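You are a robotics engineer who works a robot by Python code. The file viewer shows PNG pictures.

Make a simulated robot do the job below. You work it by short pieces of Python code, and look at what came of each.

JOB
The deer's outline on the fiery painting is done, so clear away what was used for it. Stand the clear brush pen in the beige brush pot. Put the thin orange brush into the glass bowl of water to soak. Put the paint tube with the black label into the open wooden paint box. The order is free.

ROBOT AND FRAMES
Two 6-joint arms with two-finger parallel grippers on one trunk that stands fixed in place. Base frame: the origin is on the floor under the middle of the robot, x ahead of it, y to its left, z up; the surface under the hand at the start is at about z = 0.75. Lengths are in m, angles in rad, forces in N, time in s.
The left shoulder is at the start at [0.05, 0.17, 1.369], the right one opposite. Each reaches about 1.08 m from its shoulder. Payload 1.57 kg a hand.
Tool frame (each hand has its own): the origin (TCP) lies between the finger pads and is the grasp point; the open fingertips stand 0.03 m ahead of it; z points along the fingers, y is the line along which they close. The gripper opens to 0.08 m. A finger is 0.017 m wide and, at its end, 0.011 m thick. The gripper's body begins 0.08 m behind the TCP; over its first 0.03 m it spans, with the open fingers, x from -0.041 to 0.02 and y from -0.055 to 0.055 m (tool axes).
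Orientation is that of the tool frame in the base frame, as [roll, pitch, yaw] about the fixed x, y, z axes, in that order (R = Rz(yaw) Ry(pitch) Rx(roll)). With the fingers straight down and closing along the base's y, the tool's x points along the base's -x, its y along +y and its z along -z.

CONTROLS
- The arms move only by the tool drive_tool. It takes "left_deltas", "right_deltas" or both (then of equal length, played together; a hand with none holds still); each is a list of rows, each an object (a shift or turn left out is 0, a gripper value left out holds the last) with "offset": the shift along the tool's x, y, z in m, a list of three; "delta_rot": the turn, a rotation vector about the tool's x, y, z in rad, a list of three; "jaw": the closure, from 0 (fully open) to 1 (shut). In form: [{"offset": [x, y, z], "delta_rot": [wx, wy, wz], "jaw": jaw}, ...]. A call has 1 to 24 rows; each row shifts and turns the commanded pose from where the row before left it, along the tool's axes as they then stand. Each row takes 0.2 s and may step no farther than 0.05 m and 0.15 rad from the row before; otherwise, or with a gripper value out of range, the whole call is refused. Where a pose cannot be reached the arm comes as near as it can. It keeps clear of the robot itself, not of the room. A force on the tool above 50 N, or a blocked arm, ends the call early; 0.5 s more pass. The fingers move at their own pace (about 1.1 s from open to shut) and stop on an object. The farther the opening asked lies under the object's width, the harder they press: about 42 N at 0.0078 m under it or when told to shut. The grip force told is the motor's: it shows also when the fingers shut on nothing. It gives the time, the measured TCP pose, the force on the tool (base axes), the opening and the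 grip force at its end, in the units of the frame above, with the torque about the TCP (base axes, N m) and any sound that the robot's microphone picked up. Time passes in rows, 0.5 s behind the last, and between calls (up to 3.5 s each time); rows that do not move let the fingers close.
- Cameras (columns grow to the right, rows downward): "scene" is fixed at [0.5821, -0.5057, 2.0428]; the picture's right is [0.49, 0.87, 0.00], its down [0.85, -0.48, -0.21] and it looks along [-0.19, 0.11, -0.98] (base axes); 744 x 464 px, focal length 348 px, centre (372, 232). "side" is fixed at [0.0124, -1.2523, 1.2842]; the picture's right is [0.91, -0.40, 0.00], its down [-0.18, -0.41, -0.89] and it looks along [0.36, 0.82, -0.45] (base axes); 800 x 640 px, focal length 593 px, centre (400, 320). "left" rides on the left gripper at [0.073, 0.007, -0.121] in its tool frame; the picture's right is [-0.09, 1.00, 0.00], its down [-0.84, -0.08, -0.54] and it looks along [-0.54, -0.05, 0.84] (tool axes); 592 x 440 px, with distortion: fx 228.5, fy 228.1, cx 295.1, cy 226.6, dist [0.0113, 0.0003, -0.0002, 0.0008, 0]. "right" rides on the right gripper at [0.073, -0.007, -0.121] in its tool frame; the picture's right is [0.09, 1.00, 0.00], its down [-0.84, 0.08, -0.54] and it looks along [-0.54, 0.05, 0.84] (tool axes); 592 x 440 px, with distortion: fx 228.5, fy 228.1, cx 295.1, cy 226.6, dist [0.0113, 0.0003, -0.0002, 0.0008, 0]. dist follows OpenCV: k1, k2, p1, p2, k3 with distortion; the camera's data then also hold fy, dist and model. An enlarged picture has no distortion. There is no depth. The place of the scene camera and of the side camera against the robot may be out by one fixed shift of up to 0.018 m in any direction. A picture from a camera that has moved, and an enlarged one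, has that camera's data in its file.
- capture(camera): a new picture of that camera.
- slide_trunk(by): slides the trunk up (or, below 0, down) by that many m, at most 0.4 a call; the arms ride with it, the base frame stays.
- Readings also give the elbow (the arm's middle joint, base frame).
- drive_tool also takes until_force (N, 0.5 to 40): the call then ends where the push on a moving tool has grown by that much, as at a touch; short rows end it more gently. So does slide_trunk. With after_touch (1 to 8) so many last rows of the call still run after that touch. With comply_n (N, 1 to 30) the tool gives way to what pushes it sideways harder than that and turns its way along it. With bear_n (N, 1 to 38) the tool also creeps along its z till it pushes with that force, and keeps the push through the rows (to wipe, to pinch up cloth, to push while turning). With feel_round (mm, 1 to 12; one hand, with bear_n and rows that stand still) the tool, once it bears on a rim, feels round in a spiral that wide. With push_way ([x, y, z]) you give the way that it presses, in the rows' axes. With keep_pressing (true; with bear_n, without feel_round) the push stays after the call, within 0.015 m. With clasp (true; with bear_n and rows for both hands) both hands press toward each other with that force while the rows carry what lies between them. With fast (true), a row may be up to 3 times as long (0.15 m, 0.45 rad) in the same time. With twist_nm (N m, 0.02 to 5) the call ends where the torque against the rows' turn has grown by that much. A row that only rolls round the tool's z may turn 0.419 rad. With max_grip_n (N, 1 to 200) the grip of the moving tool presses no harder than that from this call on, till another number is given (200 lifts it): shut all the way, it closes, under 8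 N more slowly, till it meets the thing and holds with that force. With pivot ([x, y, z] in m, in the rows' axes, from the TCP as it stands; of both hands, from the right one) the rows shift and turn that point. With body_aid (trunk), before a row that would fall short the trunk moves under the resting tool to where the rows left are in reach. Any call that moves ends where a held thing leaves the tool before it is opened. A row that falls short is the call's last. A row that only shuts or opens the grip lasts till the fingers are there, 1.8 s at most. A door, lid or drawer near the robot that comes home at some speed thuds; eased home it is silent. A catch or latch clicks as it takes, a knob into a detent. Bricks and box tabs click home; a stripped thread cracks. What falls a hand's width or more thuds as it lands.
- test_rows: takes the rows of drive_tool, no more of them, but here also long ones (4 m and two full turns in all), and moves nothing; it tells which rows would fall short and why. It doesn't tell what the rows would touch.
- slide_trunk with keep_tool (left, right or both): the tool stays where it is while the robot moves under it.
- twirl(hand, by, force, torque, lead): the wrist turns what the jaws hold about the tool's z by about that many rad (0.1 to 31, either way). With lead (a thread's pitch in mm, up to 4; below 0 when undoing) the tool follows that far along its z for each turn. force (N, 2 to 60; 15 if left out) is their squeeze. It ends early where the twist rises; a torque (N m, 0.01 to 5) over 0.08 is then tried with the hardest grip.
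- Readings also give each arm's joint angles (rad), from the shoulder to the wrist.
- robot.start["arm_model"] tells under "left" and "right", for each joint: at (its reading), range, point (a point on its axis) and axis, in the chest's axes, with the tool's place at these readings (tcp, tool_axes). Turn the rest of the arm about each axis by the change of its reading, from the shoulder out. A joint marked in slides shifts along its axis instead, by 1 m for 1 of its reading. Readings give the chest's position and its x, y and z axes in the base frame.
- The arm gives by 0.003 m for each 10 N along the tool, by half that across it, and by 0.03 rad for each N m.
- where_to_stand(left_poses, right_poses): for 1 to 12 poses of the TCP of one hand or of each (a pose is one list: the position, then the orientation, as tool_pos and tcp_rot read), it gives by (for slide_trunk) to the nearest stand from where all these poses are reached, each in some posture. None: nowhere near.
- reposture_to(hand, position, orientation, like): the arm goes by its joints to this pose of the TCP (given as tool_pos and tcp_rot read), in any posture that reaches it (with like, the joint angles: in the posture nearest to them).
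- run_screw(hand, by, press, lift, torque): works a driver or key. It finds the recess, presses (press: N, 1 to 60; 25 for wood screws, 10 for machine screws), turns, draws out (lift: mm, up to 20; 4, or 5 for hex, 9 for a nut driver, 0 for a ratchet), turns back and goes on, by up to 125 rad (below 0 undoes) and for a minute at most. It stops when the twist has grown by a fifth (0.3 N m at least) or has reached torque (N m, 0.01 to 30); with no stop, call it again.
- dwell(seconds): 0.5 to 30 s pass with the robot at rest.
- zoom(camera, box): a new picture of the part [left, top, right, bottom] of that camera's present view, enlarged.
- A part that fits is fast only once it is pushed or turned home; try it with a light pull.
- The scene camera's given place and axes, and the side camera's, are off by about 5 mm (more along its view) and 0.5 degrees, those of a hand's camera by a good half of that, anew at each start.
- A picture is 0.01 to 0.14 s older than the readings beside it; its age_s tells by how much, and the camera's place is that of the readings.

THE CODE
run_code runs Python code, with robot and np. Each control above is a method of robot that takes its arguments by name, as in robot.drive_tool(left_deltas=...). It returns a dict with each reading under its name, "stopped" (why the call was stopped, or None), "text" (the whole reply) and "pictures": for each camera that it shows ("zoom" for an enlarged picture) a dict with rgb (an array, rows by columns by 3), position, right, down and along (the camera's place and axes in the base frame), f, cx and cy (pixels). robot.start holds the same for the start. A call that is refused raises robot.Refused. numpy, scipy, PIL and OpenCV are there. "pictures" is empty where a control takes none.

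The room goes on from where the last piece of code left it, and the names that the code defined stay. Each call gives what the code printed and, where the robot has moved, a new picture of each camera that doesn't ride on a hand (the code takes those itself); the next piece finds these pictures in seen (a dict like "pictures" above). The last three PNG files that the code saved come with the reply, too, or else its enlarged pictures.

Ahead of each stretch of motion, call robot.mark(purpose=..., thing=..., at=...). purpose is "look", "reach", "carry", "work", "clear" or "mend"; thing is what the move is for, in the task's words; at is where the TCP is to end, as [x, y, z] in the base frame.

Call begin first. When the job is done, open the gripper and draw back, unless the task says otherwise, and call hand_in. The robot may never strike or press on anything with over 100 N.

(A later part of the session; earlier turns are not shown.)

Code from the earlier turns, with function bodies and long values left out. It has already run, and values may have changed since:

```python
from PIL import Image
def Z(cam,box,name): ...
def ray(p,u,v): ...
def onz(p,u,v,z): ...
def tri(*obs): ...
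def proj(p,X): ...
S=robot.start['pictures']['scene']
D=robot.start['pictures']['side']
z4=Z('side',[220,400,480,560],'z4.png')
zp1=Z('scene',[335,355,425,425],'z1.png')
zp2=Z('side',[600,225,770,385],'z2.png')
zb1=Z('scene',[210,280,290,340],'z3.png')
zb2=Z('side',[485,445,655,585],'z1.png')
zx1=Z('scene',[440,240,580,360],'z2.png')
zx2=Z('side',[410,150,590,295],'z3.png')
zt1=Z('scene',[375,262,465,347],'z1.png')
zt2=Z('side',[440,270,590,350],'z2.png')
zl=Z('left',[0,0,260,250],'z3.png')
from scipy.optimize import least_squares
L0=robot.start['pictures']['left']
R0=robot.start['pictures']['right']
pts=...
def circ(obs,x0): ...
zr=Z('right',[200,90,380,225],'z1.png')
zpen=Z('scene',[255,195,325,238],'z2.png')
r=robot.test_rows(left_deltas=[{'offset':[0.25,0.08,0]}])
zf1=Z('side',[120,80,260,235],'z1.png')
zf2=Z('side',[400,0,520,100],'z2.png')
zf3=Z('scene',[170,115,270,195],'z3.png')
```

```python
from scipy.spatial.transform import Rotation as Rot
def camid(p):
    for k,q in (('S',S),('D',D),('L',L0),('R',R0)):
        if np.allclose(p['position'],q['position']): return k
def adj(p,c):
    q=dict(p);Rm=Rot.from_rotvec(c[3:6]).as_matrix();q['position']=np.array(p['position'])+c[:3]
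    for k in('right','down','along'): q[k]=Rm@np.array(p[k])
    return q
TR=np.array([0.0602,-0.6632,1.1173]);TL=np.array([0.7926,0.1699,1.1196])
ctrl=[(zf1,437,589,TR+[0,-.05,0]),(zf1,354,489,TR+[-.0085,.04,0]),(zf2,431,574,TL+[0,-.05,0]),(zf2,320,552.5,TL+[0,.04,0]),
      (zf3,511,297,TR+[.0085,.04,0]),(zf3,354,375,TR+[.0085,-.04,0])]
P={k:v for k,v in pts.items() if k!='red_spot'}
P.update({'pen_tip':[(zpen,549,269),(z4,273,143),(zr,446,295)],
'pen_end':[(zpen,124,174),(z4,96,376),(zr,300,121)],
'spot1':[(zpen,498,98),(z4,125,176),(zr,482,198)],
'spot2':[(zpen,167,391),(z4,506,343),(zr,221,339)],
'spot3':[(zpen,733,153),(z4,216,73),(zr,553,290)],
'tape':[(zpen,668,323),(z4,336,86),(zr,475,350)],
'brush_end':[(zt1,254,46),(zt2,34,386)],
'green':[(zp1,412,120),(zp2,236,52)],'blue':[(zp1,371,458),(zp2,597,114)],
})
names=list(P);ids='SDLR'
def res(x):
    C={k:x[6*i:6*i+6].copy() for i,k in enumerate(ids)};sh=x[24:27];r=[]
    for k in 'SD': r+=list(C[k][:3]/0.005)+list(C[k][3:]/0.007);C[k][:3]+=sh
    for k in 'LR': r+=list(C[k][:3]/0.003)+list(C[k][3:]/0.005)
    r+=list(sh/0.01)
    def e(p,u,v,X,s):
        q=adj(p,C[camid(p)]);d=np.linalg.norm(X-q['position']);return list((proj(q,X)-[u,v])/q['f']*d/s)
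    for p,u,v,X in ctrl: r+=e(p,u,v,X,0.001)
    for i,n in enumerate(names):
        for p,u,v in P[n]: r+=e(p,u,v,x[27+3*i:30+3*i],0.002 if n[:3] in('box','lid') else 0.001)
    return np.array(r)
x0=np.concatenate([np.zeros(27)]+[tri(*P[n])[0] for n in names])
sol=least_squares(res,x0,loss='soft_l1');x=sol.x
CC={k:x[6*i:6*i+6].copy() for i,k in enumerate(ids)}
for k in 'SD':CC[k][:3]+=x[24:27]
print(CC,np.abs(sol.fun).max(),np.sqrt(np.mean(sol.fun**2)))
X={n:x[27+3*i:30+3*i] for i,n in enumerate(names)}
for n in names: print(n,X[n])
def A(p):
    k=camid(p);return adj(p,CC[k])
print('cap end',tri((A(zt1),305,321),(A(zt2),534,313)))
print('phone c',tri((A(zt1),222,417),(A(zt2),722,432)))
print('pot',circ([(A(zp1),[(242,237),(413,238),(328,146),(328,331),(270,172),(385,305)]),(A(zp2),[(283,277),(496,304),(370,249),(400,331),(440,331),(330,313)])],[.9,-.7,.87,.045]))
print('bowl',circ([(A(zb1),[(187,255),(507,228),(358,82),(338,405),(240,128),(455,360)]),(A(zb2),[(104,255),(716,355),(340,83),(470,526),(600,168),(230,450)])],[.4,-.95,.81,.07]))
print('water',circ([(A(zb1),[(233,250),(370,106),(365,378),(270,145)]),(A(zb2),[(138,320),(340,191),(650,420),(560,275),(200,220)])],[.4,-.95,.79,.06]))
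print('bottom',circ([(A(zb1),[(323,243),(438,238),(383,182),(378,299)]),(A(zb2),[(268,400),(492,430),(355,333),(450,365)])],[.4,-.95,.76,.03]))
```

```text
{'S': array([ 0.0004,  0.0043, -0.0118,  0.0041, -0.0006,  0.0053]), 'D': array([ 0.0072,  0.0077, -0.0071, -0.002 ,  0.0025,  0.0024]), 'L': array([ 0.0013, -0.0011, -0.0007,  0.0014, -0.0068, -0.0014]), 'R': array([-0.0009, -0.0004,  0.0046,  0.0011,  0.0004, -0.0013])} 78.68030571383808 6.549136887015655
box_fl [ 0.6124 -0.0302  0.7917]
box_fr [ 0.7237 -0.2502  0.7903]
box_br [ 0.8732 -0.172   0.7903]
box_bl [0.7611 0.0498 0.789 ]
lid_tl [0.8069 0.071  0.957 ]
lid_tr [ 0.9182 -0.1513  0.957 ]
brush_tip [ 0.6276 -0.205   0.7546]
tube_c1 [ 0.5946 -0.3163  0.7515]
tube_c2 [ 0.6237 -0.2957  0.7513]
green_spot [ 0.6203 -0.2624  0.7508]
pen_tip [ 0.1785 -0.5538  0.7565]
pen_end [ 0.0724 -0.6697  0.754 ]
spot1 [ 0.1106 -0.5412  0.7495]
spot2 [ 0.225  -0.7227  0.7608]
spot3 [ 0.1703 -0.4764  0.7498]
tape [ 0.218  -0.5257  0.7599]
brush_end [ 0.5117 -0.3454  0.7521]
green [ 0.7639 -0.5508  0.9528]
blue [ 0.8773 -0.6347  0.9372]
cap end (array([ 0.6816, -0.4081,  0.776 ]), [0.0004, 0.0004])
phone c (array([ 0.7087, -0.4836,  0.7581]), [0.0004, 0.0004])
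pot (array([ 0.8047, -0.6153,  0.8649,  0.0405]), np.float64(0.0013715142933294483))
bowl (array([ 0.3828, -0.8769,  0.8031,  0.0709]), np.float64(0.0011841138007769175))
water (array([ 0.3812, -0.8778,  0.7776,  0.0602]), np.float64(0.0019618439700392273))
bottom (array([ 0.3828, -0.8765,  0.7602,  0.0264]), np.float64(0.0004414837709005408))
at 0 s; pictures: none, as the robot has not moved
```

```python
del P['spot2'];names=list(P)
x0=np.concatenate([np.zeros(27)]+[tri(*P[n])[0] for n in names])
sol=least_squares(res,x0,loss='soft_l1');x=sol.x
CC={k:x[6*i:6*i+6].copy() for i,k in enumerate(ids)}
for k in 'SD':CC[k][:3]+=x[24:27]
print(CC,np.abs(sol.fun).max(),np.sqrt(np.mean(sol.fun**2)))
X={n:x[27+3*i:30+3*i] for i,n in enumerate(names)}
for n in names: print(n,X[n])
print('stool',tri((A(S),682,160),(A(D),320,229)))
print('bottle top',tri((A(S),404,446),(A(D),752,222)))
potc=circ([(A(zp1),[(242,237),(413,238),(328,146),(328,331),(270,172),(385,305)]),(A(zp2),[(283,277),(496,304),(370,249),(400,331),(440,331),(330,313)])],[.9,-.7,.87,.045])[0];print(potc)
def line(a1,a2,b1,b2):
    # intersection of two view planes
    o1,d1=ray(A(zp1),*a1);_,d2=ray(A(zp1),*a2);o2,e1=ray(A(zp2),*b1);_,e2=ray(A(zp2),*b2)
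    n1=np.cross(d1,d2);n2=np.cross(e1,e2)
    return lambda z: np.append(np.linalg.solve([n1[:2],n2[:2]],[n1@o1-n1[2]*z,n2@o2-n2[2]*z]),z)
BL={'green':line((268,216),(390,128),(312,295),(245,88)),'red':line((382,235),(200,252),(424,322),(455,235)),'blue':line((340,172),(366,425),(445,285),(575,140))}
for k,f in BL.items(): print(k,[ (f(z)-[potc[0],potc[1],0]).round(3) for z in(0.758,0.81,0.865,0.93)])
for k,uv in (('green',(268,216)),('red',(382,235)),('blue',(340,172))): print(k,onz(A(zp1),*uv,0.758)-[potc[0],potc[1],0])
# top-down rectified view of the box
import cv2
def ortho(p,c,ang,z,w=0.32,h=0.24,s=2500):
    u=np.array([np.cos(ang),np.sin(ang),0]);v=np.array([np.sin(ang),-np.cos(ang),0]);c=np.array([c[0],c[1],z])
    src=np.float32([proj(p,c+a*u*w/2+b*v*h/2) for a,b in((-1,-1),(1,-1),(1,1),(-1,1))]);dst=np.float32([[0,0],[w*s,0],[w*s,h*s],[0,h*s]])
    im=cv2.warpPerspective(p['rgb'],cv2.getPerspectiveTransform(src,dst),(int(w*s),int(h*s)),flags=cv2.INTER_CUBIC)
    return im,(lambda a,b:c+u*(a/s-w/2)+v*(b/s-h/2))
bc=(X['box_fl']+X['box_fr']+X['box_br']+X['box_bl'])/4;e=X['box_fr']-X['box_fl']+X['box_br']-X['box_bl'];bang=np.arctan2(e[1],e[0]);print(bc,np.degrees(bang))
im,fb=ortho(A(zx1),bc,bang,0.765);Image.fromarray(im).save('z1.png')
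im,_=ortho(A(zl),bc,bang,0.765);Image.fromarray(im).save('z2.png')
```

```text
{'S': array([ 0.0005,  0.0027, -0.0111,  0.0053, -0.0007,  0.0042]), 'D': array([ 0.0078,  0.005 , -0.0065, -0.0018,  0.0035,  0.0034]), 'L': array([ 0.0017, -0.0006, -0.0007,  0.0019, -0.0075, -0.0015]), 'R': array([-0.0006,  0.0002,  0.0023,  0.001 , -0.0001,  0.0013])} 3.3691246285098875 0.5730803523260495
box_fl [ 0.6129 -0.0296  0.791 ]
box_fr [ 0.7243 -0.25    0.7894]
box_br [ 0.8741 -0.1719  0.7895]
box_bl [0.762  0.0505 0.7882]
lid_tl [0.8077 0.0715 0.9566]
lid_tr [ 0.9192 -0.1513  0.9564]
brush_tip [ 0.6281 -0.2047  0.7537]
tube_c1 [ 0.595  -0.3162  0.7506]
tube_c2 [ 0.6242 -0.2956  0.7504]
green_spot [ 0.6208 -0.2622  0.7499]
pen_tip [ 0.1784 -0.5535  0.7553]
pen_end [ 0.0724 -0.6694  0.7526]
spot1 [ 0.1103 -0.5409  0.7484]
spot3 [ 0.17   -0.476   0.7486]
tape [ 0.2178 -0.5252  0.7587]
brush_end [ 0.512  -0.3452  0.7512]
green [ 0.7644 -0.5516  0.9524]
blue [ 0.8778 -0.6356  0.9368]
stool (array([0.7004, 1.1738, 0.4556]), [0.0036, 0.0036])
bottle top (array([ 0.9493, -0.6009,  0.9702]), [0.0001, 0.0001])
[ 0.8051 -0.6162  0.8644  0.0406]
green [array([-0.003, -0.036,  0.758]), array([-0.014, -0.01 ,  0.81 ]), array([-0.025,  0.018,  0.865]), array([-0.039,  0.051,  0.93 ])]
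red [array([0.032, 0.013, 0.758]), array([ 0.01 , -0.009,  0.81 ]), array([-0.013, -0.031,  0.865]), array([-0.041, -0.058,  0.93 ])]
blue [array([-0.028,  0.021,  0.758]), array([0.001, 0.009, 0.81 ]), array([ 0.032, -0.004,  0.865]), array([ 0.068, -0.019,  0.93 ])]
green [-0.0039 -0.0317  0.758 ]
red [0.0327 0.015  0.758 ]
blue [-0.0043  0.011   0.758 ]
[ 0.7433 -0.1003  0.7895] -63.224381580668506
at 0 s; pictures: z1.png, z2.png
```

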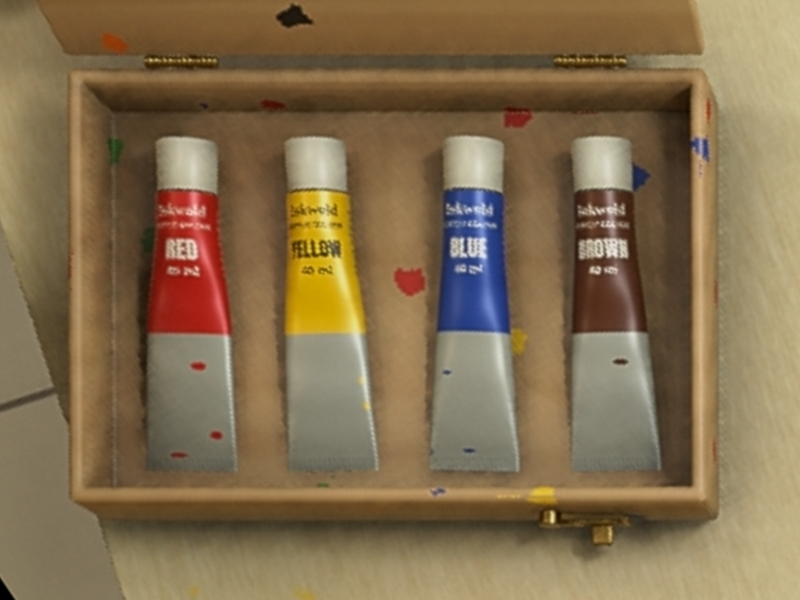

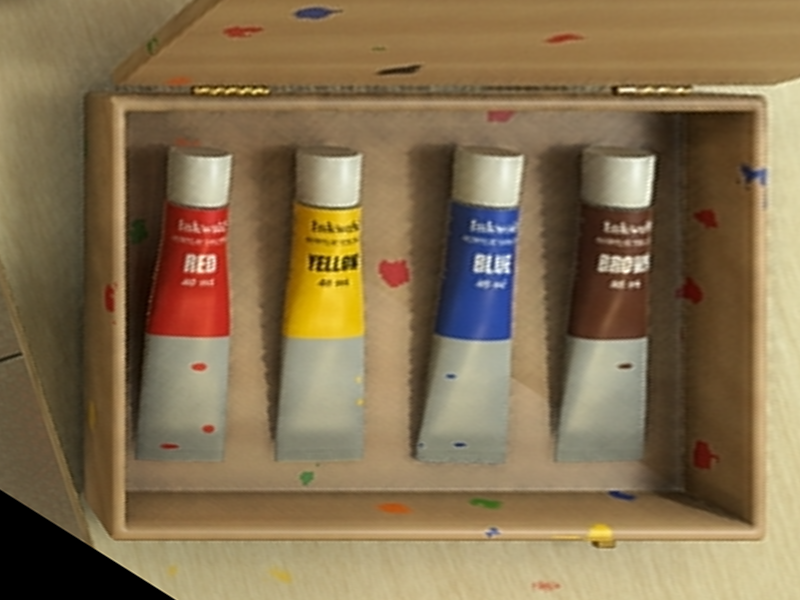

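```python
SH=np.array([0.05,-0.17]);LW=0.22;R0m=np.diag([-1.,1,-1])
def rx(a):return Rot.from_rotvec([a,0,0]).as_matrix()
def ry(a):return Rot.from_rotvec([0,a,0]).as_matrix()
def rz(a):return Rot.from_rotvec([0,0,a]).as_matrix()
def fk(q,wz):
    q1,r,q5,q6,q7=q;R=rz(-q1)@rx(q5)@ry(-(q6+np.pi/2))@R0m@rz(q7)
    W=np.array([SH[0]+r*np.cos(q1),SH[1]-r*np.sin(q1),wz]);return W+LW*R[:,2],R
def ik(p,R):
    W=np.array(p)-LW*R[:,2];d=W[:2]-SH;q1=-np.arctan2(d[1],d[0]);M=rz(q1)@R;z=M[:,2]
    q6=-np.arccos(np.clip(z[0],-1,1));q5=np.arctan2(z[1],-z[2])
    N=(rx(q5)@ry(-(q6+np.pi/2))@R0m).T@M
    return np.array([q1,np.linalg.norm(d),q5,q6,np.arctan2(N[1,0],N[0,0])]),W[2]
ST=dict(robot.start)
def upd(r):
    ST.update({k:v for k,v in r.items() if k!='pictures'})
    print('stopped',r.get('stopped'),{k:r[k] for k in r if k.startswith('right') or k in('t','left_tool_pos','left_wrist_force','chest position') or 'sound' in k});return r
def cur(h='right'): return np.array(ST[h+'_tool_pos']),Rot.from_euler('xyz',ST[h+'_tcp_rot']).as_matrix()
def torows(poses,p,R):
    rows=[]
    for p2,R2 in poses:
        rows.append({'offset':(R.T@(p2-p)).tolist(),'delta_rot':Rot.from_matrix(R.T@R2).as_rotvec().tolist()});p,R=p2,R2
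    return rows
def ease(n,k=0.25):
    t=(np.arange(n)+.5)/n;v=np.minimum(1,np.minimum(t,1-t)/k+.15);return np.cumsum(v)/v.sum()
def fit(f,nmin=2,smax=0.047,amax=0.14):
    p,R=cur()
    for n in range(nmin,60):
        poses=[f(s) for s in ease(n)];rows=torows(poses,p,R)
        if all(np.linalg.norm(r['offset'])<=smax and np.linalg.norm(r['delta_rot'])<=amax for r in rows): return rows,poses
def jmove(pt,Rt,**k):
    q0,wz=ik(*cur());q1,_=ik(pt,Rt);return fit(lambda s:fk(q0+s*(q1-q0),wz),**k)
def frame(xd,zd):
    z=np.array(zd,float);z/=np.linalg.norm(z);x=np.array(xd,float);x-=z*(x@z);x/=np.linalg.norm(x);return np.column_stack([x,np.cross(z,x),z])
up=np.array([0,0,1.])
print(ik(*cur()))
pd=X['pen_tip']-X['pen_end'];pd[2]=0;PENL=np.linalg.norm(pd);pd/=PENL
G=X['pen_end']+0.114*pd;G[2]=0.7562
al=np.radians(8);Rpen=frame(pd,-np.cos(al)*up-np.sin(al)*pd);Tpen=G-0.026*Rpen[:,2]
print(PENL,pd,G,Tpen,ik(Tpen,Rpen))
rows,poses=jmove(Tpen,Rpen);n=len(rows);print(n,poses[-1][0])
for r in rows[n//2:]: r['jaw']=0.55
pl,Rl=cur('left');lrows=torows([(pl+s*np.array([-0.18,0.12,0]),Rl) for s in ease(n)],pl,Rl)
print(robot.test_rows(right_deltas=rows,left_deltas=lrows)['text'])
```

```text
(array([ 1.5506,  0.4932,  0.001 , -1.5704, -1.549 ]), np.float64(1.3672998717475977))
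0.15707053174695637 [0.6747 0.7381 0.    ] [ 0.1493 -0.5853  0.7562] [ 0.1517 -0.5826  0.7819] (array([ 1.2667,  0.4088, -0.1209, -1.5008,  1.0489]), np.float64(0.9998059449104263))
21 [ 0.1517 -0.5826  1.1494]
every row is in reach
at 0 s; pictures: scene, side
```

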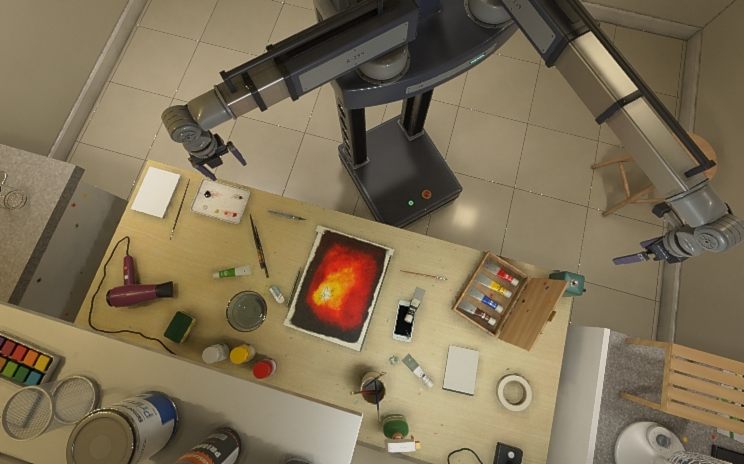

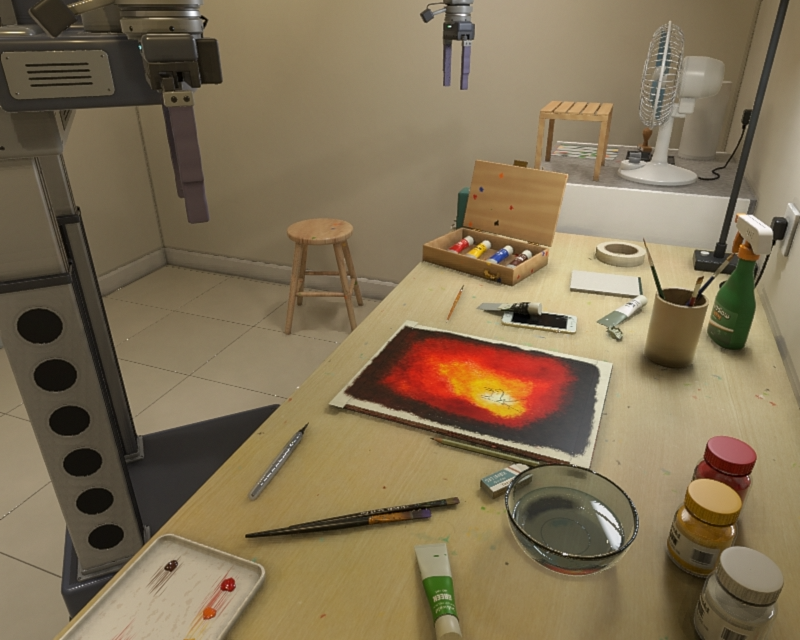

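```python
robot.mark(purpose='reach',thing='clear brush pen',at=Tpen.tolist())
upd(robot.drive_tool(right_deltas=rows,left_deltas=lrows))
print(robot.capture(camera='right')['pictures'].keys())
h0=robot.capture(camera='right')['pictures']['right']
upd(robot.slide_trunk(by=float(Tpen[2]+0.045-cur()[0][2])))
def cap(cam,name=None):
    p=robot.capture(camera=cam)['pictures'][cam]
    if name: Image.fromarray(p['rgb']).save(name)
    return p
def mark_pts(p,ptsl,name):
    im=p['rgb'].copy()
    for Q in ptsl:
        u,v=proj(p,Q);cv2.drawMarker(im,(int(round(u)),int(round(v))),(0,255,255),cv2.MARKER_CROSS,9,1)
    Image.fromarray(im).save(name)
h1=cap('right');mark_pts(h1,[X['pen_tip'],X['pen_end'],G,X['spot1'],X['spot3']],'z1.png')
h1z=Z('right',[170,90,430,330],'z2.png')
```

```text
stopped None {'t': 4.9, 'left_tool_pos': [0.6115, 0.2898, 1.1499], 'left_wrist_force': [-0.1, -0.3, 0.5], 'right_tool_pos': [0.1517, -0.5813, 1.15], 'right_tcp_rot': [-3.136, 0.138, 0.833], 'right_wrist_force': [0.5, 0.6, -0.1], 'right_wrist_torque': [-0.01, 0.04, -0.02], 'right_finger_gap': 0.036, 'right_gripper_force': 0.1, 'right_joint angles': [1.267, 0.0, 0.007, 0.002, -0.12, -1.506, 1.045], 'right_elbow': [0.1433, -0.4621, 1.3704], "right joints allow a turn about the tool's z of": [1.92, -4.014], 'chest position': [-0.0003, 0.0007, 1.3686]}
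dict_keys(['right'])
stopped None {'t': 8.9, 'left_tool_pos': [0.6127, 0.29, 0.8263], 'left_wrist_force': [-0.1, 0.1, 0.3], 'right_tool_pos': [0.1519, -0.5802, 0.8278], 'right_tcp_rot': [-3.136, 0.138, 0.833], 'right_wrist_force': [0.2, 0.1, -0.3], 'right_wrist_torque': [0.03, 0.01, -0.01], 'right_finger_gap': 0.036, 'right_gripper_force': 0.0, 'right_joint angles': [1.265, 0.0, 0.007, 0.002, -0.12, -1.506, 1.045], 'right_elbow': [0.1454, -0.4659, 1.0474], 'chest position': [0.0015, -0.0007, 1.0456]}
z2.png (444, 592, 3) {'position': array([ 0.2068, -0.5116,  0.9364]), 'right': array([ 0.7991, -0.6008, -0.0174]), 'down': array([-0.4471, -0.6136,  0.6509]), 'along': array([-0.4017, -0.5124, -0.759 ]), 'f': 423.6, 'cx': 287.2, 'cy': 252.4, 'age_s': 0.043}
at 9 s; pictures: scene, side, z1.png, z2.png
```

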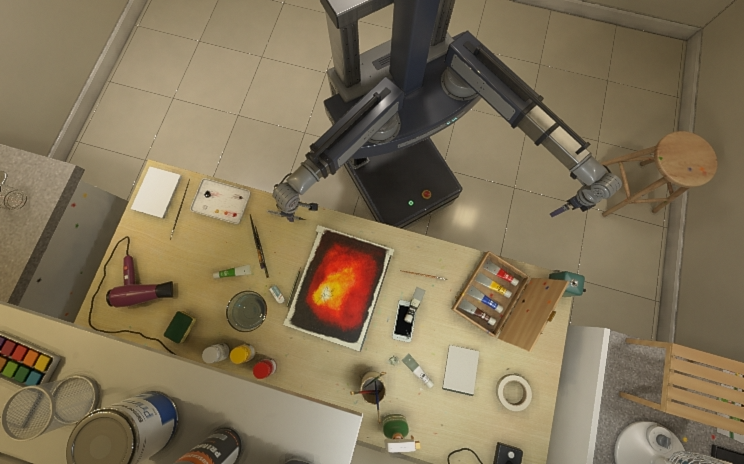

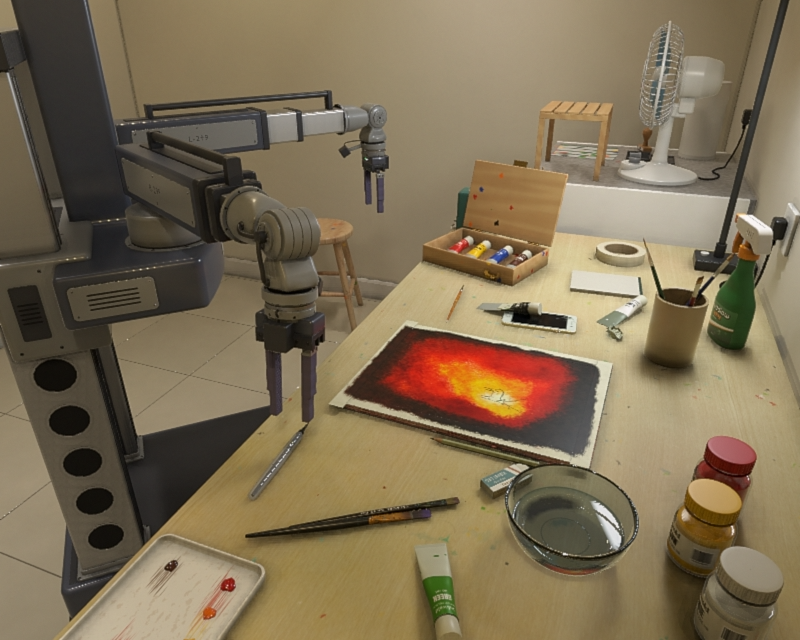

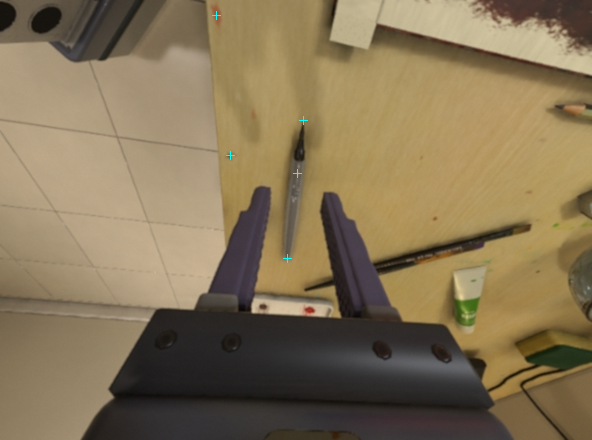

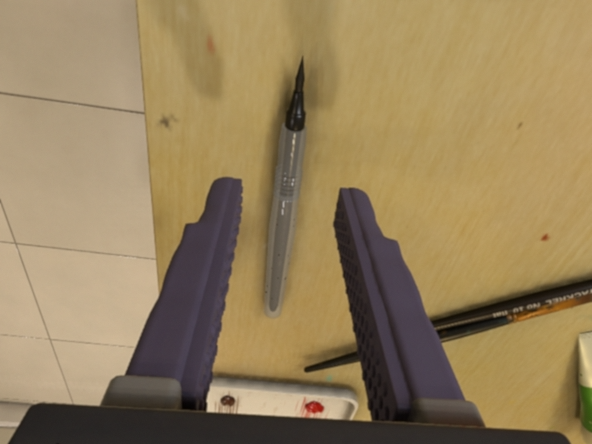

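```python
p,R=cur()
for n,uv in (('tip',(303,56)),('neck',(295,129)),('butt',(273,316))):
    Q=onz(h1z,*uv,0.7562);print(n,Q,R.T@(Q-p))
for uv in((242,181),(340,189)):
    o,d=ray(h1z,*uv);o=R.T@(o-p);d=R.T@d;print('finger corner',o+d*(0.0085-o[0])/d[0], o+d*(0.03-o[2])/d[2])
print(tri((h1z,303,56),(A(z4),273,143),(A(zpen),549,269)),tri((h1z,167,122),(A(z4),125,176),(A(zpen),498,98)),tri((h1z,167,122),(zr,482,198)),tri((h1z,545,237),(A(z4),506,343)))
```

```text
tip [ 0.1789 -0.5541  0.7562] [0.0469 0.0028 0.0658]
neck [ 0.158  -0.5771  0.7562] [0.0162 0.0028 0.07  ]
butt [ 0.0716 -0.671   0.7562] [-0.1102  0.0022  0.0876]
finger corner [ 0.0085 -0.0167  0.0254] [ 0.0065 -0.017   0.03  ]
finger corner [0.0085 0.0198 0.0259] [0.0067 0.0205 0.03  ]
(array([ 0.1785, -0.5536,  0.7557]), [0.0007, 0.0003, 0.0006]) (array([ 0.1104, -0.5411,  0.7488]), [0.0005, 0.0001, 0.0006]) (array([ 0.1102, -0.5422,  0.7481]), [0.0004, 0.0004]) (array([ 0.2307, -0.7144,  0.7485]), [0.0, 0.0])
at 9 s; pictures: none, as the robot has not moved
```

```python
upd(robot.slide_trunk(by=float(0.7806-cur()[0][2]),until_force=3))
h2z=Z('right',[200,100,400,280],'z1.png')
sz=Z('side',[230,400,350,510],'z2.png')
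```

```text
stopped the force on the tool changed by as much as was asked; the commanded pose is now the measured one {'t': 12.8, 'left_tool_pos': [0.6131, 0.2905, 0.7793], 'left_wrist_force': [-1.1, 0.7, 0.0], 'right_tool_pos': [0.1515, -0.5818, 0.7807], 'right_tcp_rot': [-3.139, 0.136, 0.835], 'right_wrist_force': [-0.1, -0.5, 2.4], 'right_wrist_torque': [-0.03, -0.03, -0.02], 'right_finger_gap': 0.036, 'right_gripper_force': 0.0, 'right_joint angles': [1.267, 0.0, 0.007, 0.002, -0.12, -1.504, 1.044], 'right_elbow': [0.1423, -0.4618, 1.0005], 'chest position': [-0.0007, -0.0006, 0.9984]}
z1.png (444, 592, 3) {'position': array([ 0.2071, -0.5114,  0.8901]), 'right': array([ 0.799 , -0.6011, -0.0165]), 'down': array([-0.4478, -0.6131,  0.6508]), 'along': array([-0.4014, -0.5127, -0.759 ]), 'f': 564.2, 'cx': 284.2, 'cy': 311.9, 'age_s': 0.026}
z2.png (640, 800, 3) {'position': array([ 0.0124, -1.2523,  1.2842]), 'right': array([ 0.9147, -0.4042,  0.    ]), 'down': array([-0.1823, -0.4125, -0.8925]), 'along': array([ 0.3608,  0.8163, -0.451 ]), 'f': 3451.4, 'cx': 1040.0, 'cy': -465.5, 'age_s': 0.092}
at 13 s; pictures: scene, side, z1.png, z2.png
```

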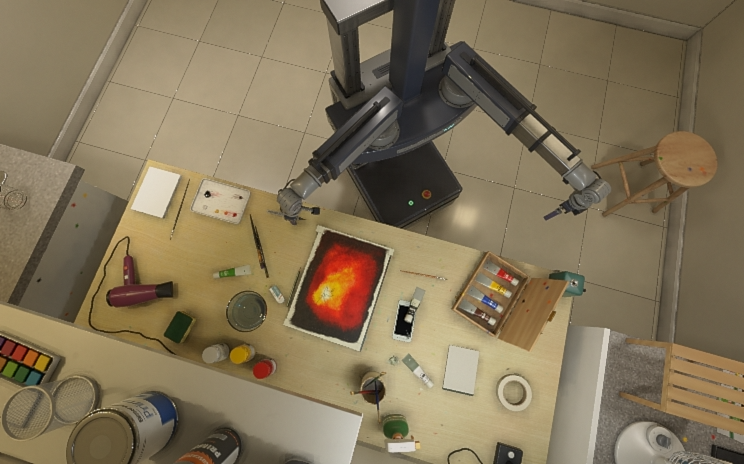

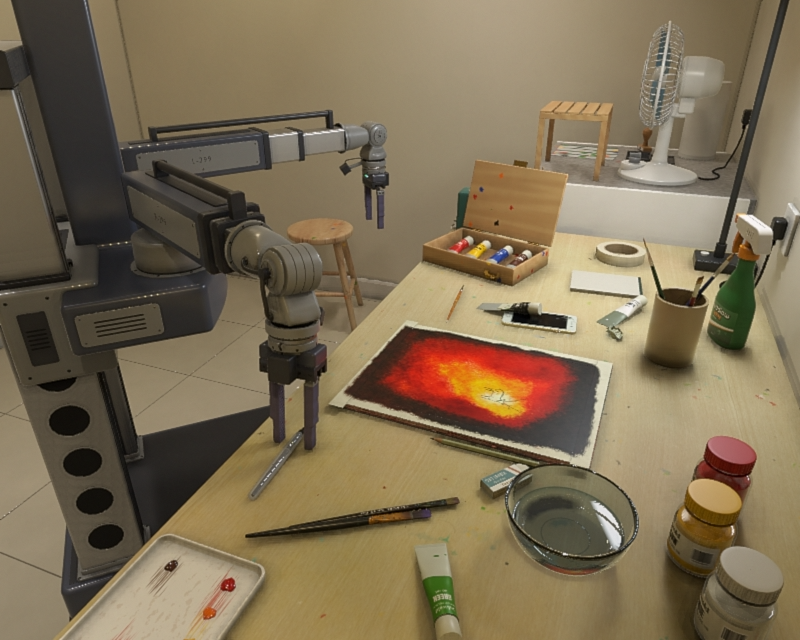

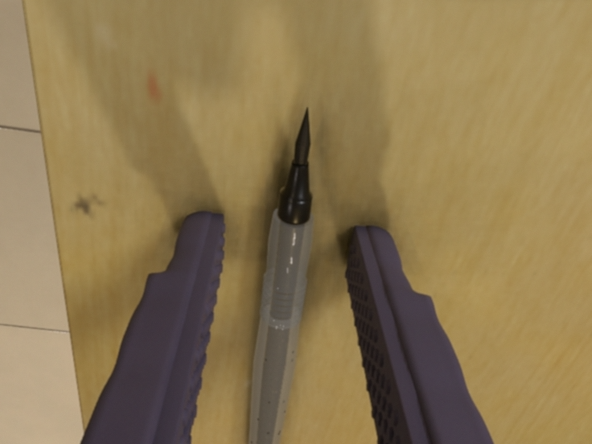

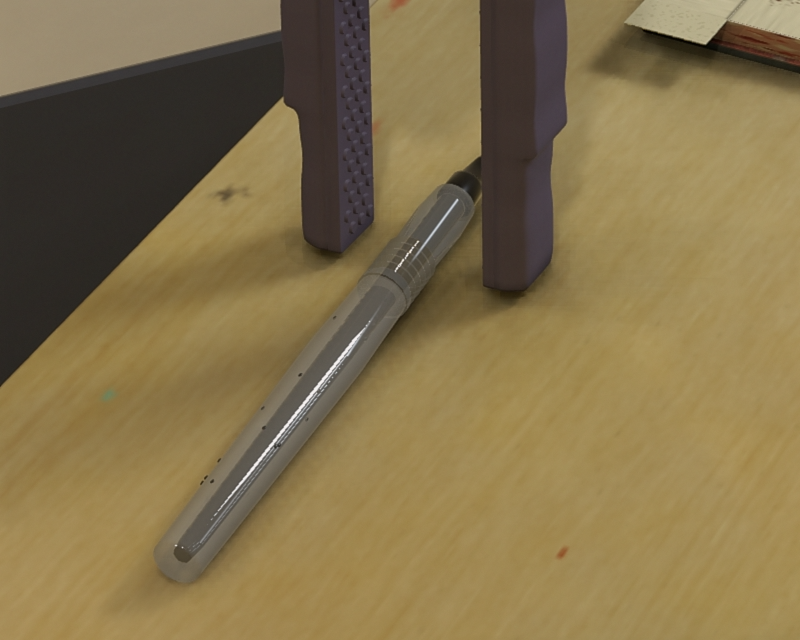

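```python
upd(robot.drive_tool(right_deltas=[{'jaw':1.0}],max_grip_n=22))
if 0.008<ST['right_finger_gap']<0.015:
    robot.mark(purpose='carry',thing='clear brush pen',at=[0.813,-0.567,0.881])
    upd(robot.slide_trunk(by=0.09))
h3z=Z('right',[200,100,400,280],'z1.png')
u,v=proj(A(D),cur()[0]+[-0.03,-0.03,-0.025]);sz=Z('side',[u-70,v-60,u+70,v+60],'z2.png')
```

```text
stopped None {'t': 14.7, 'left_tool_pos': [0.6131, 0.2906, 0.7792], 'left_wrist_force': [-0.4, -0.4, 0.0], 'right_tool_pos': [0.1514, -0.582, 0.7807], 'right_tcp_rot': [-3.139, 0.134, 0.835], 'right_wrist_force': [0.6, 0.1, 2.0], 'right_mean force': [0.87, -0.22, 2.25], 'right_wrist_torque': [0.0, 0.0, 0.02], 'right_finger_gap': 0.0111, 'right_gripper_force': 19.6, 'right_joint angles': [1.269, 0.0, 0.007, 0.003, -0.119, -1.504, 1.042], 'right_elbow': [0.143, -0.4625, 0.9993], "right joints allow a turn about the tool's z of": [1.92, -4.014], 'chest position': [-0.0007, -0.0005, 0.9984]}
stopped None {'t': 16.1, 'left_tool_pos': [0.6128, 0.2906, 0.8713], 'left_wrist_force': [-0.6, -0.3, -0.1], 'right_tool_pos': [0.1503, -0.5828, 0.8722], 'right_tcp_rot': [-3.137, 0.134, 0.836], 'right_wrist_force': [0.4, -0.2, 0.8], 'right_wrist_torque': [0.02, -0.01, 0.0], 'right_finger_gap': 0.0111, 'right_gripper_force': 19.6, 'right_joint angles': [1.267, 0.0, 0.007, 0.003, -0.119, -1.506, 1.044], 'right_elbow': [0.1381, -0.4647, 1.0927], 'chest position': [0.0009, -0.0016, 1.0912]}
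z1.png (444, 592, 3) {'position': array([ 0.2074, -0.5117,  0.9813]), 'right': array([ 0.7988, -0.6014, -0.0171]), 'down': array([-0.4492, -0.6151,  0.6479]), 'along': array([-0.4001, -0.5099, -0.7616]), 'f': 564.2, 'cx': 284.2, 'cy': 311.9, 'age_s': 0.031}
z2.png (640, 800, 3) {'position': array([ 0.0124, -1.2523,  1.2842]), 'right': array([ 0.9147, -0.4042,  0.    ]), 'down': array([-0.1823, -0.4125, -0.8925]), 'along': array([ 0.3608,  0.8163, -0.451 ]), 'f': 3163.8, 'cx': 1083.2, 'cy': -110.9, 'age_s': 0.097}
at 16 s; pictures: scene, side, z1.png, z2.png
```

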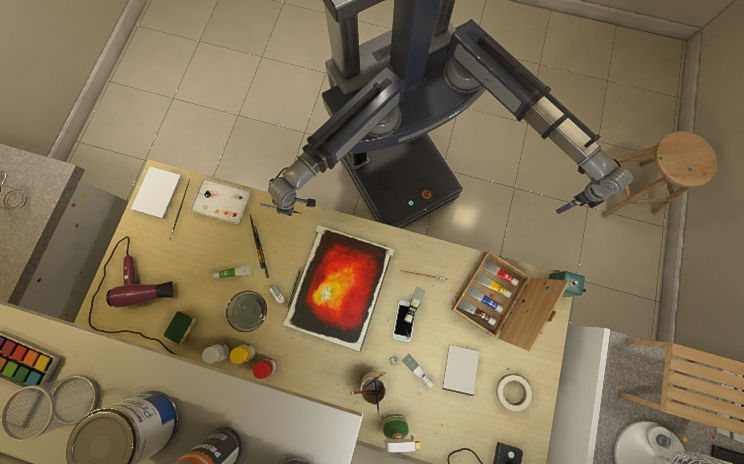

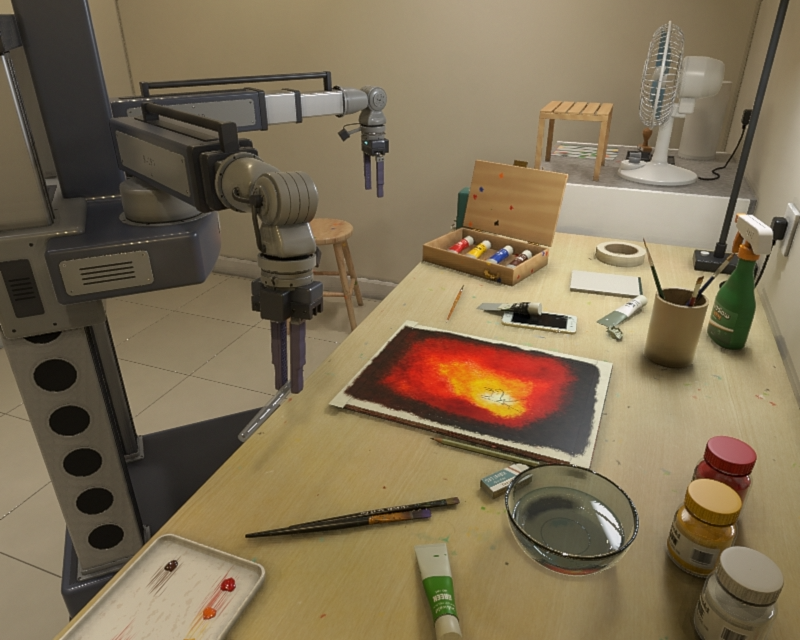

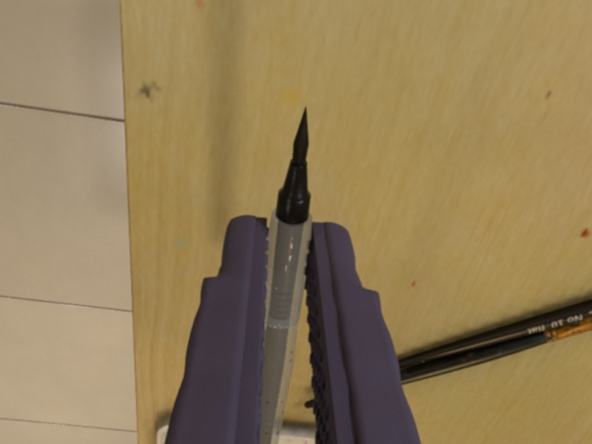

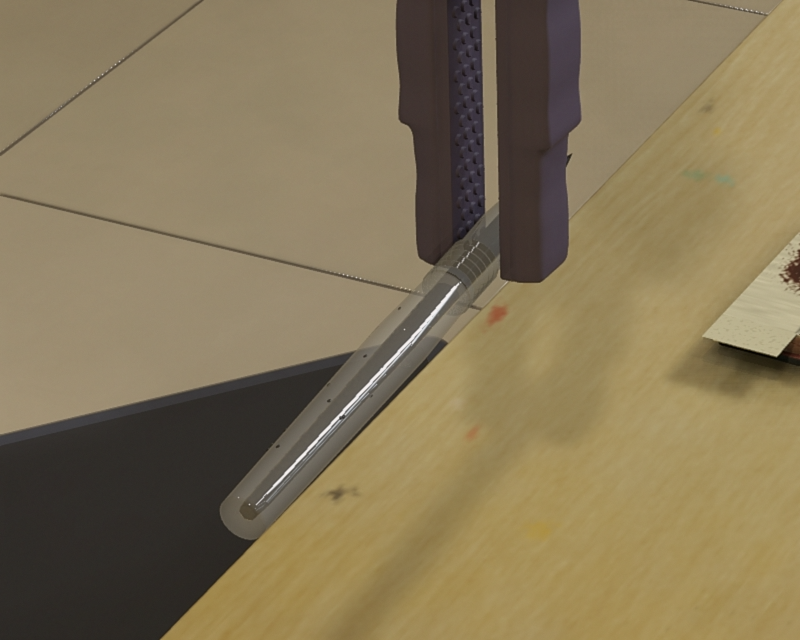

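```python
p,R=cur()
def intool(pic,u,v,y=0.0):
    p,R=cur();o,d=ray(pic,u,v);o=R.T@(o-p);d=R.T@d;return o+d*(y-o[1])/d[1]
print('butt',intool(A(sz),240,522))
pG=np.array([0.1514,-0.582,0.7807]);RG=Rot.from_euler('xyz',[-3.139,0.134,0.835]).as_matrix()
bt=RG.T@(np.array([0.072,-0.6702,0.755])-pG);tp=RG.T@(np.array([0.1787,-0.5538,0.7562])-pG);print(bt,tp)
bt[1]=tp[1]=0
print(proj(A(sz),p+R@bt),proj(h3z,p+R@tp))
ax=(tp-bt)/np.linalg.norm(tp-bt);alp=np.arctan2(-ax[2],ax[0]);print(np.degrees(alp))
psi=np.radians(-90);hd=np.array([np.cos(psi),np.sin(psi),0])
Rpot=frame(up,np.cos(alp)*hd-np.sin(alp)*up)
Bt=np.array([potc[0]+0.008,potc[1]+0.022,0.762]);Tpot=Bt-Rpot@bt;print(Rpot@ax,Tpot,ik(Tpot,Rpot))
q0,wz=ik(p,R);q1,_=ik(Tpot,Rpot);print(q0,q1)
def sm(s,a,b):
    t=np.clip((s-a)/(b-a),0,1);return t
def path(s):
    q=q0+s*(q1-q0);return fk(q,wz)
rows,poses=fit(path);print(len(rows))
gt=X['green']
for P_,R_ in poses:
    seg=[P_+R_@(bt+t*(tp-bt)) for t in np.linspace(0,1,12)]
    print(P_,seg[0],round(min(np.linalg.norm(s-BL['green'](z)) for s in seg for z in np.linspace(.865,.955,10)),3))
```

```text
butt [-0.1114  0.      0.0441]
[-0.1142  0.0004  0.0413] [0.0421 0.0014 0.019 ]
[232.3567 517.2053] [296.0669 116.5932]
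8.113932789077493
[-0.  0.  1.] [ 0.8131 -0.5694  0.8809] (array([ 0.2336,  0.7844, -1.4253, -1.3396, -1.6044]), np.float64(0.9119172100491109))
[ 1.2717  0.4099 -0.1177 -1.5064  1.038 ] [ 0.2336  0.7844 -1.4253 -1.3396 -1.6044]
35
[ 0.1523 -0.5855  0.8725] [ 0.0747 -0.6756  0.8478] 0.594
[ 0.1556 -0.5896  0.8729] [ 0.0813 -0.6829  0.8498] 0.592
[ 0.1602 -0.5952  0.8736] [ 0.0907 -0.6926  0.8525] 0.59
[ 0.1662 -0.6022  0.8746] [ 0.1033 -0.7043  0.8558] 0.587
[ 0.1741 -0.6105  0.876 ] [ 0.1193 -0.7177  0.8598] 0.583
[ 0.1839 -0.6201  0.8779] [ 0.1393 -0.7322  0.8643] 0.578
[ 0.196  -0.6308  0.8804] [ 0.1637 -0.7473  0.8692] 0.572
[ 0.2107 -0.6422  0.8836] [ 0.1926 -0.7619  0.8742] 0.564
[ 0.2266 -0.6532  0.8873] [ 0.2229 -0.7742  0.8788] 0.555
[ 0.2436 -0.6634  0.8913] [ 0.2542 -0.7841  0.8827] 0.544
[ 0.2618 -0.673   0.8958] [ 0.2863 -0.7915  0.8861] 0.527
[ 0.2811 -0.6817  0.9007] [ 0.3188 -0.7965  0.8888] 0.502
[ 0.3015 -0.6895  0.906 ] [ 0.3514 -0.7991  0.891 ] 0.474
[ 0.3229 -0.6963  0.9116] [ 0.3839 -0.7995  0.8925] 0.445
[ 0.3454 -0.702   0.9176] [ 0.416  -0.7978  0.8935] 0.416
[ 0.3689 -0.7066  0.924 ] [ 0.4475 -0.7941  0.8941] 0.387
[ 0.3933 -0.7099  0.9307] [ 0.4782 -0.7886  0.8943] 0.358
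[ 0.4185 -0.7119  0.9378] [ 0.508  -0.7815  0.8942] 0.329
[ 0.4446 -0.7125  0.9451] [ 0.5366 -0.773   0.894 ] 0.301
[ 0.4714 -0.7117  0.9528] [ 0.5641 -0.7632  0.8938] 0.273
[ 0.4988 -0.7092  0.9607] [ 0.5904 -0.7524  0.8937] 0.246
[ 0.5268 -0.7052  0.9689] [ 0.6154 -0.7406  0.8938] 0.219
[ 0.5553 -0.6995  0.9773] [ 0.6393 -0.7281  0.8944] 0.194
[ 0.5842 -0.6921  0.986 ] [ 0.6621 -0.715   0.8956] 0.169
[ 0.6134 -0.6829  0.9948] [ 0.6838 -0.7013  0.8976] 0.145
[ 0.6428 -0.6719  1.0038] [ 0.7046 -0.6872  0.9004] 0.122
[ 0.6723 -0.659   1.013 ] [ 0.7245 -0.6726  0.9042] 0.1
[ 0.7018 -0.6443  1.0223] [ 0.7437 -0.6575  0.9091] 0.08
[ 0.728  -0.6295  1.0308] [ 0.7603 -0.6437  0.9146] 0.065
[ 0.7508 -0.6153  1.0382] [ 0.7745 -0.6312  0.9202] 0.055
[ 0.77   -0.6023  1.0445] [ 0.7864 -0.6203  0.9256] 0.05
[ 0.7858 -0.5909  1.0498] [ 0.7962 -0.611   0.9306] 0.049
[ 0.7982 -0.5814  1.0541] [ 0.8039 -0.6035  0.9348] 0.05
[ 0.8073 -0.5742  1.0572] [ 0.8095 -0.5979  0.9381] 0.053
[ 0.8131 -0.5694  1.0592] [ 0.8131 -0.5942  0.9403] 0.055
at 16 s; pictures: none, as the robot has not moved
```

```python
def ypose(psi,th):  # tool x heading psi when fingers are down; th tips the fingers toward that heading
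    h=np.array([np.cos(psi),np.sin(psi),0]);return frame(np.cos(th)*h+np.sin(th)*up,np.sin(th)*h-np.cos(th)*up)
def ydecomp(R):
    y=R[:,1];psi=np.arctan2(y[0],-y[1]);h=np.array([np.cos(psi),np.sin(psi),0]);return psi,np.arctan2(R[:,2]@h,-R[2,2])
def ymove(pt_xy,psi1,th1,ref=np.zeros(3),via=None,**k):
    # the point ref (tool frame) goes straight in xy (or by a bezier), the wrist keeps its height
    p,R=cur();_,wz=ik(p,R);psi0,th0=ydecomp(R);E=Rot.from_matrix(ypose(psi0,th0).T@R).as_rotvec()
    psi1=psi0+(psi1-psi0+np.pi)%(2*np.pi)-np.pi;a=(p+R@ref)[:2];b=np.array(pt_xy[:2]);m=(a+b)/2 if via is None else np.array(via)
    def f(s):
        Rs=ypose(psi0+s*(psi1-psi0),th0+s*(th1-th0))@Rot.from_rotvec(E*(1-s)).as_matrix()
        xy=(1-s)**2*a+2*s*(1-s)*m+s*s*b-(Rs@ref)[:2];return np.array([xy[0],xy[1],wz+LW*Rs[2,2]]),Rs
    return fit(f,**k)
print(np.abs(ypose(psi,np.pi/2-alp)-Rpot).max())
rows,poses=ymove(Bt,psi,np.pi/2-alp,ref=bt,amax=0.149,smax=0.049);print(len(rows))
for P_,R_ in poses:
    seg=[P_+R_@(bt+t*(tp-bt)) for t in np.linspace(0,1,12)]
    print(P_,seg[0],ik(P_,R_)[0],[round(min(np.linalg.norm(s-BL[k](z)) for s in seg for z in np.linspace(.865,.955,10)),3) for k in BL])
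```

```text
1.1102230246251565e-16
24
[ 0.1612 -0.5846  0.8717] [ 0.0794 -0.6698  0.8438] [ 1.2555  0.4175 -0.104  -1.5203  1.0816] [np.float64(0.583), np.float64(0.59), np.float64(0.652)]
[ 0.1797 -0.5878  0.871 ] [ 0.0945 -0.6683  0.8394] [ 1.2304  0.4305 -0.0783 -1.5409  1.1541] [np.float64(0.562), np.float64(0.569), np.float64(0.631)]
[ 0.2053 -0.5926  0.8704] [ 0.1159 -0.6661  0.8335] [ 1.2001  0.4484 -0.038  -1.5628  1.2526] [np.float64(0.535), np.float64(0.54), np.float64(0.603)]
[ 0.2373 -0.5994  0.8703] [ 0.1436 -0.6632  0.8267] [ 1.1682  0.4702  0.0185 -1.5786  1.374 ] [np.float64(0.5), np.float64(0.504), np.float64(0.567)]
[ 0.2747 -0.6082  0.8711] [ 0.1776 -0.6597  0.8196] [ 1.1375  0.494   0.0908 -1.5797  1.5151] [np.float64(0.46), np.float64(0.462), np.float64(0.525)]
[ 0.3139 -0.6181  0.8734] [ 0.2153 -0.6558  0.8133] [ 1.1104  0.516   0.1703 -1.5585  1.663 ] [np.float64(0.418), np.float64(0.417), np.float64(0.482)]
[ 0.3505 -0.6277  0.8771] [ 0.2531 -0.6519  0.8088] [ 1.0869  0.5328  0.2441 -1.5153  1.8029] [np.float64(0.38), np.float64(0.376), np.float64(0.443)]
[ 0.3848 -0.6366  0.8821] [ 0.2908 -0.648   0.806 ] [ 1.0641  0.5444  0.3082 -1.4519  1.9364] [np.float64(0.346), np.float64(0.337), np.float64(0.407)]
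[ 0.4169 -0.6443  0.8884] [ 0.3286 -0.6441  0.8051] [ 1.039   0.551   0.3589 -1.37    2.0657] [np.float64(0.316), np.float64(0.301), np.float64(0.376)]
[ 0.4471 -0.6503  0.896 ] [ 0.3664 -0.6402  0.8059] [ 1.0092  0.5532  0.3923 -1.2716  2.1945] [np.float64(0.289), np.float64(0.269), np.float64(0.348)]
[ 0.4759 -0.6544  0.9048] [ 0.4041 -0.6363  0.8085] [ 0.9725  0.5521  0.4032 -1.159   2.3281] [np.float64(0.266), np.float64(0.239), np.float64(0.324)]
[ 0.5036 -0.6563  0.9148] [ 0.4419 -0.6325  0.8129] [ 0.9269  0.5489  0.3837 -1.0354  2.4749] [np.float64(0.245), np.float64(0.211), np.float64(0.302)]
[ 0.5306 -0.6558  0.9259] [ 0.4796 -0.6286  0.8191] [ 0.871   0.5456  0.3217 -0.9068  2.6478] [np.float64(0.226), np.float64(0.185), np.float64(0.284)]
[ 0.5576 -0.653   0.938 ] [ 0.5174 -0.6247  0.827 ] [ 0.8044  0.5442  0.1989 -0.7837  2.8658] [np.float64(0.209), np.float64(0.161), np.float64(0.267)]
[ 0.5849 -0.6478  0.9511] [ 0.5551 -0.6208  0.8365] [ 0.7278  0.5468 -0.006  -0.6848 -3.1328] [np.float64(0.191), np.float64(0.14), np.float64(0.251)]
[ 0.6131 -0.6403  0.965 ] [ 0.5929 -0.6169  0.8476] [ 0.6441  0.5559 -0.2944 -0.6367 -2.7802] [np.float64(0.168), np.float64(0.121), np.float64(0.229)]
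[ 0.6426 -0.6309  0.9798] [ 0.6306 -0.613   0.8603] [ 0.5573  0.5731 -0.6135 -0.6609 -2.4128] [np.float64(0.139), np.float64(0.104), np.float64(0.201)]
[ 0.6738 -0.6198  0.9953] [ 0.6684 -0.6091  0.8744] [ 0.4725  0.5996 -0.8875 -0.7528 -2.1065] [np.float64(0.107), np.float64(0.088), np.float64(0.169)]
[ 0.7069 -0.6075  1.0113] [ 0.7062 -0.6052  0.8899] [ 0.3944  0.6359 -1.0904 -0.8884 -1.8882] [np.float64(0.071), np.float64(0.076), np.float64(0.134)]
[ 0.7386 -0.5956  1.0262] [ 0.7401 -0.6017  0.9049] [ 0.3329  0.6764 -1.2241 -1.0284 -1.7551] [np.float64(0.04), np.float64(0.07), np.float64(0.107)]
[ 0.7659 -0.5856  1.0386] [ 0.7678 -0.5989  0.9179] [ 0.2898  0.7143 -1.3103 -1.1469 -1.68  ] [np.float64(0.025), np.float64(0.066), np.float64(0.089)]
[ 0.7878 -0.5779  1.0483] [ 0.7892 -0.5967  0.9283] [ 0.2611  0.7463 -1.3676 -1.2386 -1.6379] [np.float64(0.034), np.float64(0.072), np.float64(0.078)]
[ 0.8037 -0.5725  1.0551] [ 0.8043 -0.5951  0.9358] [ 0.2432  0.7701 -1.4046 -1.3026 -1.6152] [np.float64(0.046), np.float64(0.08), np.float64(0.072)]
[ 0.8131 -0.5694  1.0592] [ 0.8131 -0.5942  0.9403] [ 0.2336  0.7844 -1.4253 -1.3396 -1.6044] [np.float64(0.055), np.float64(0.086), np.float64(0.068)]
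at 16 s; pictures: none, as the robot has not moved
```

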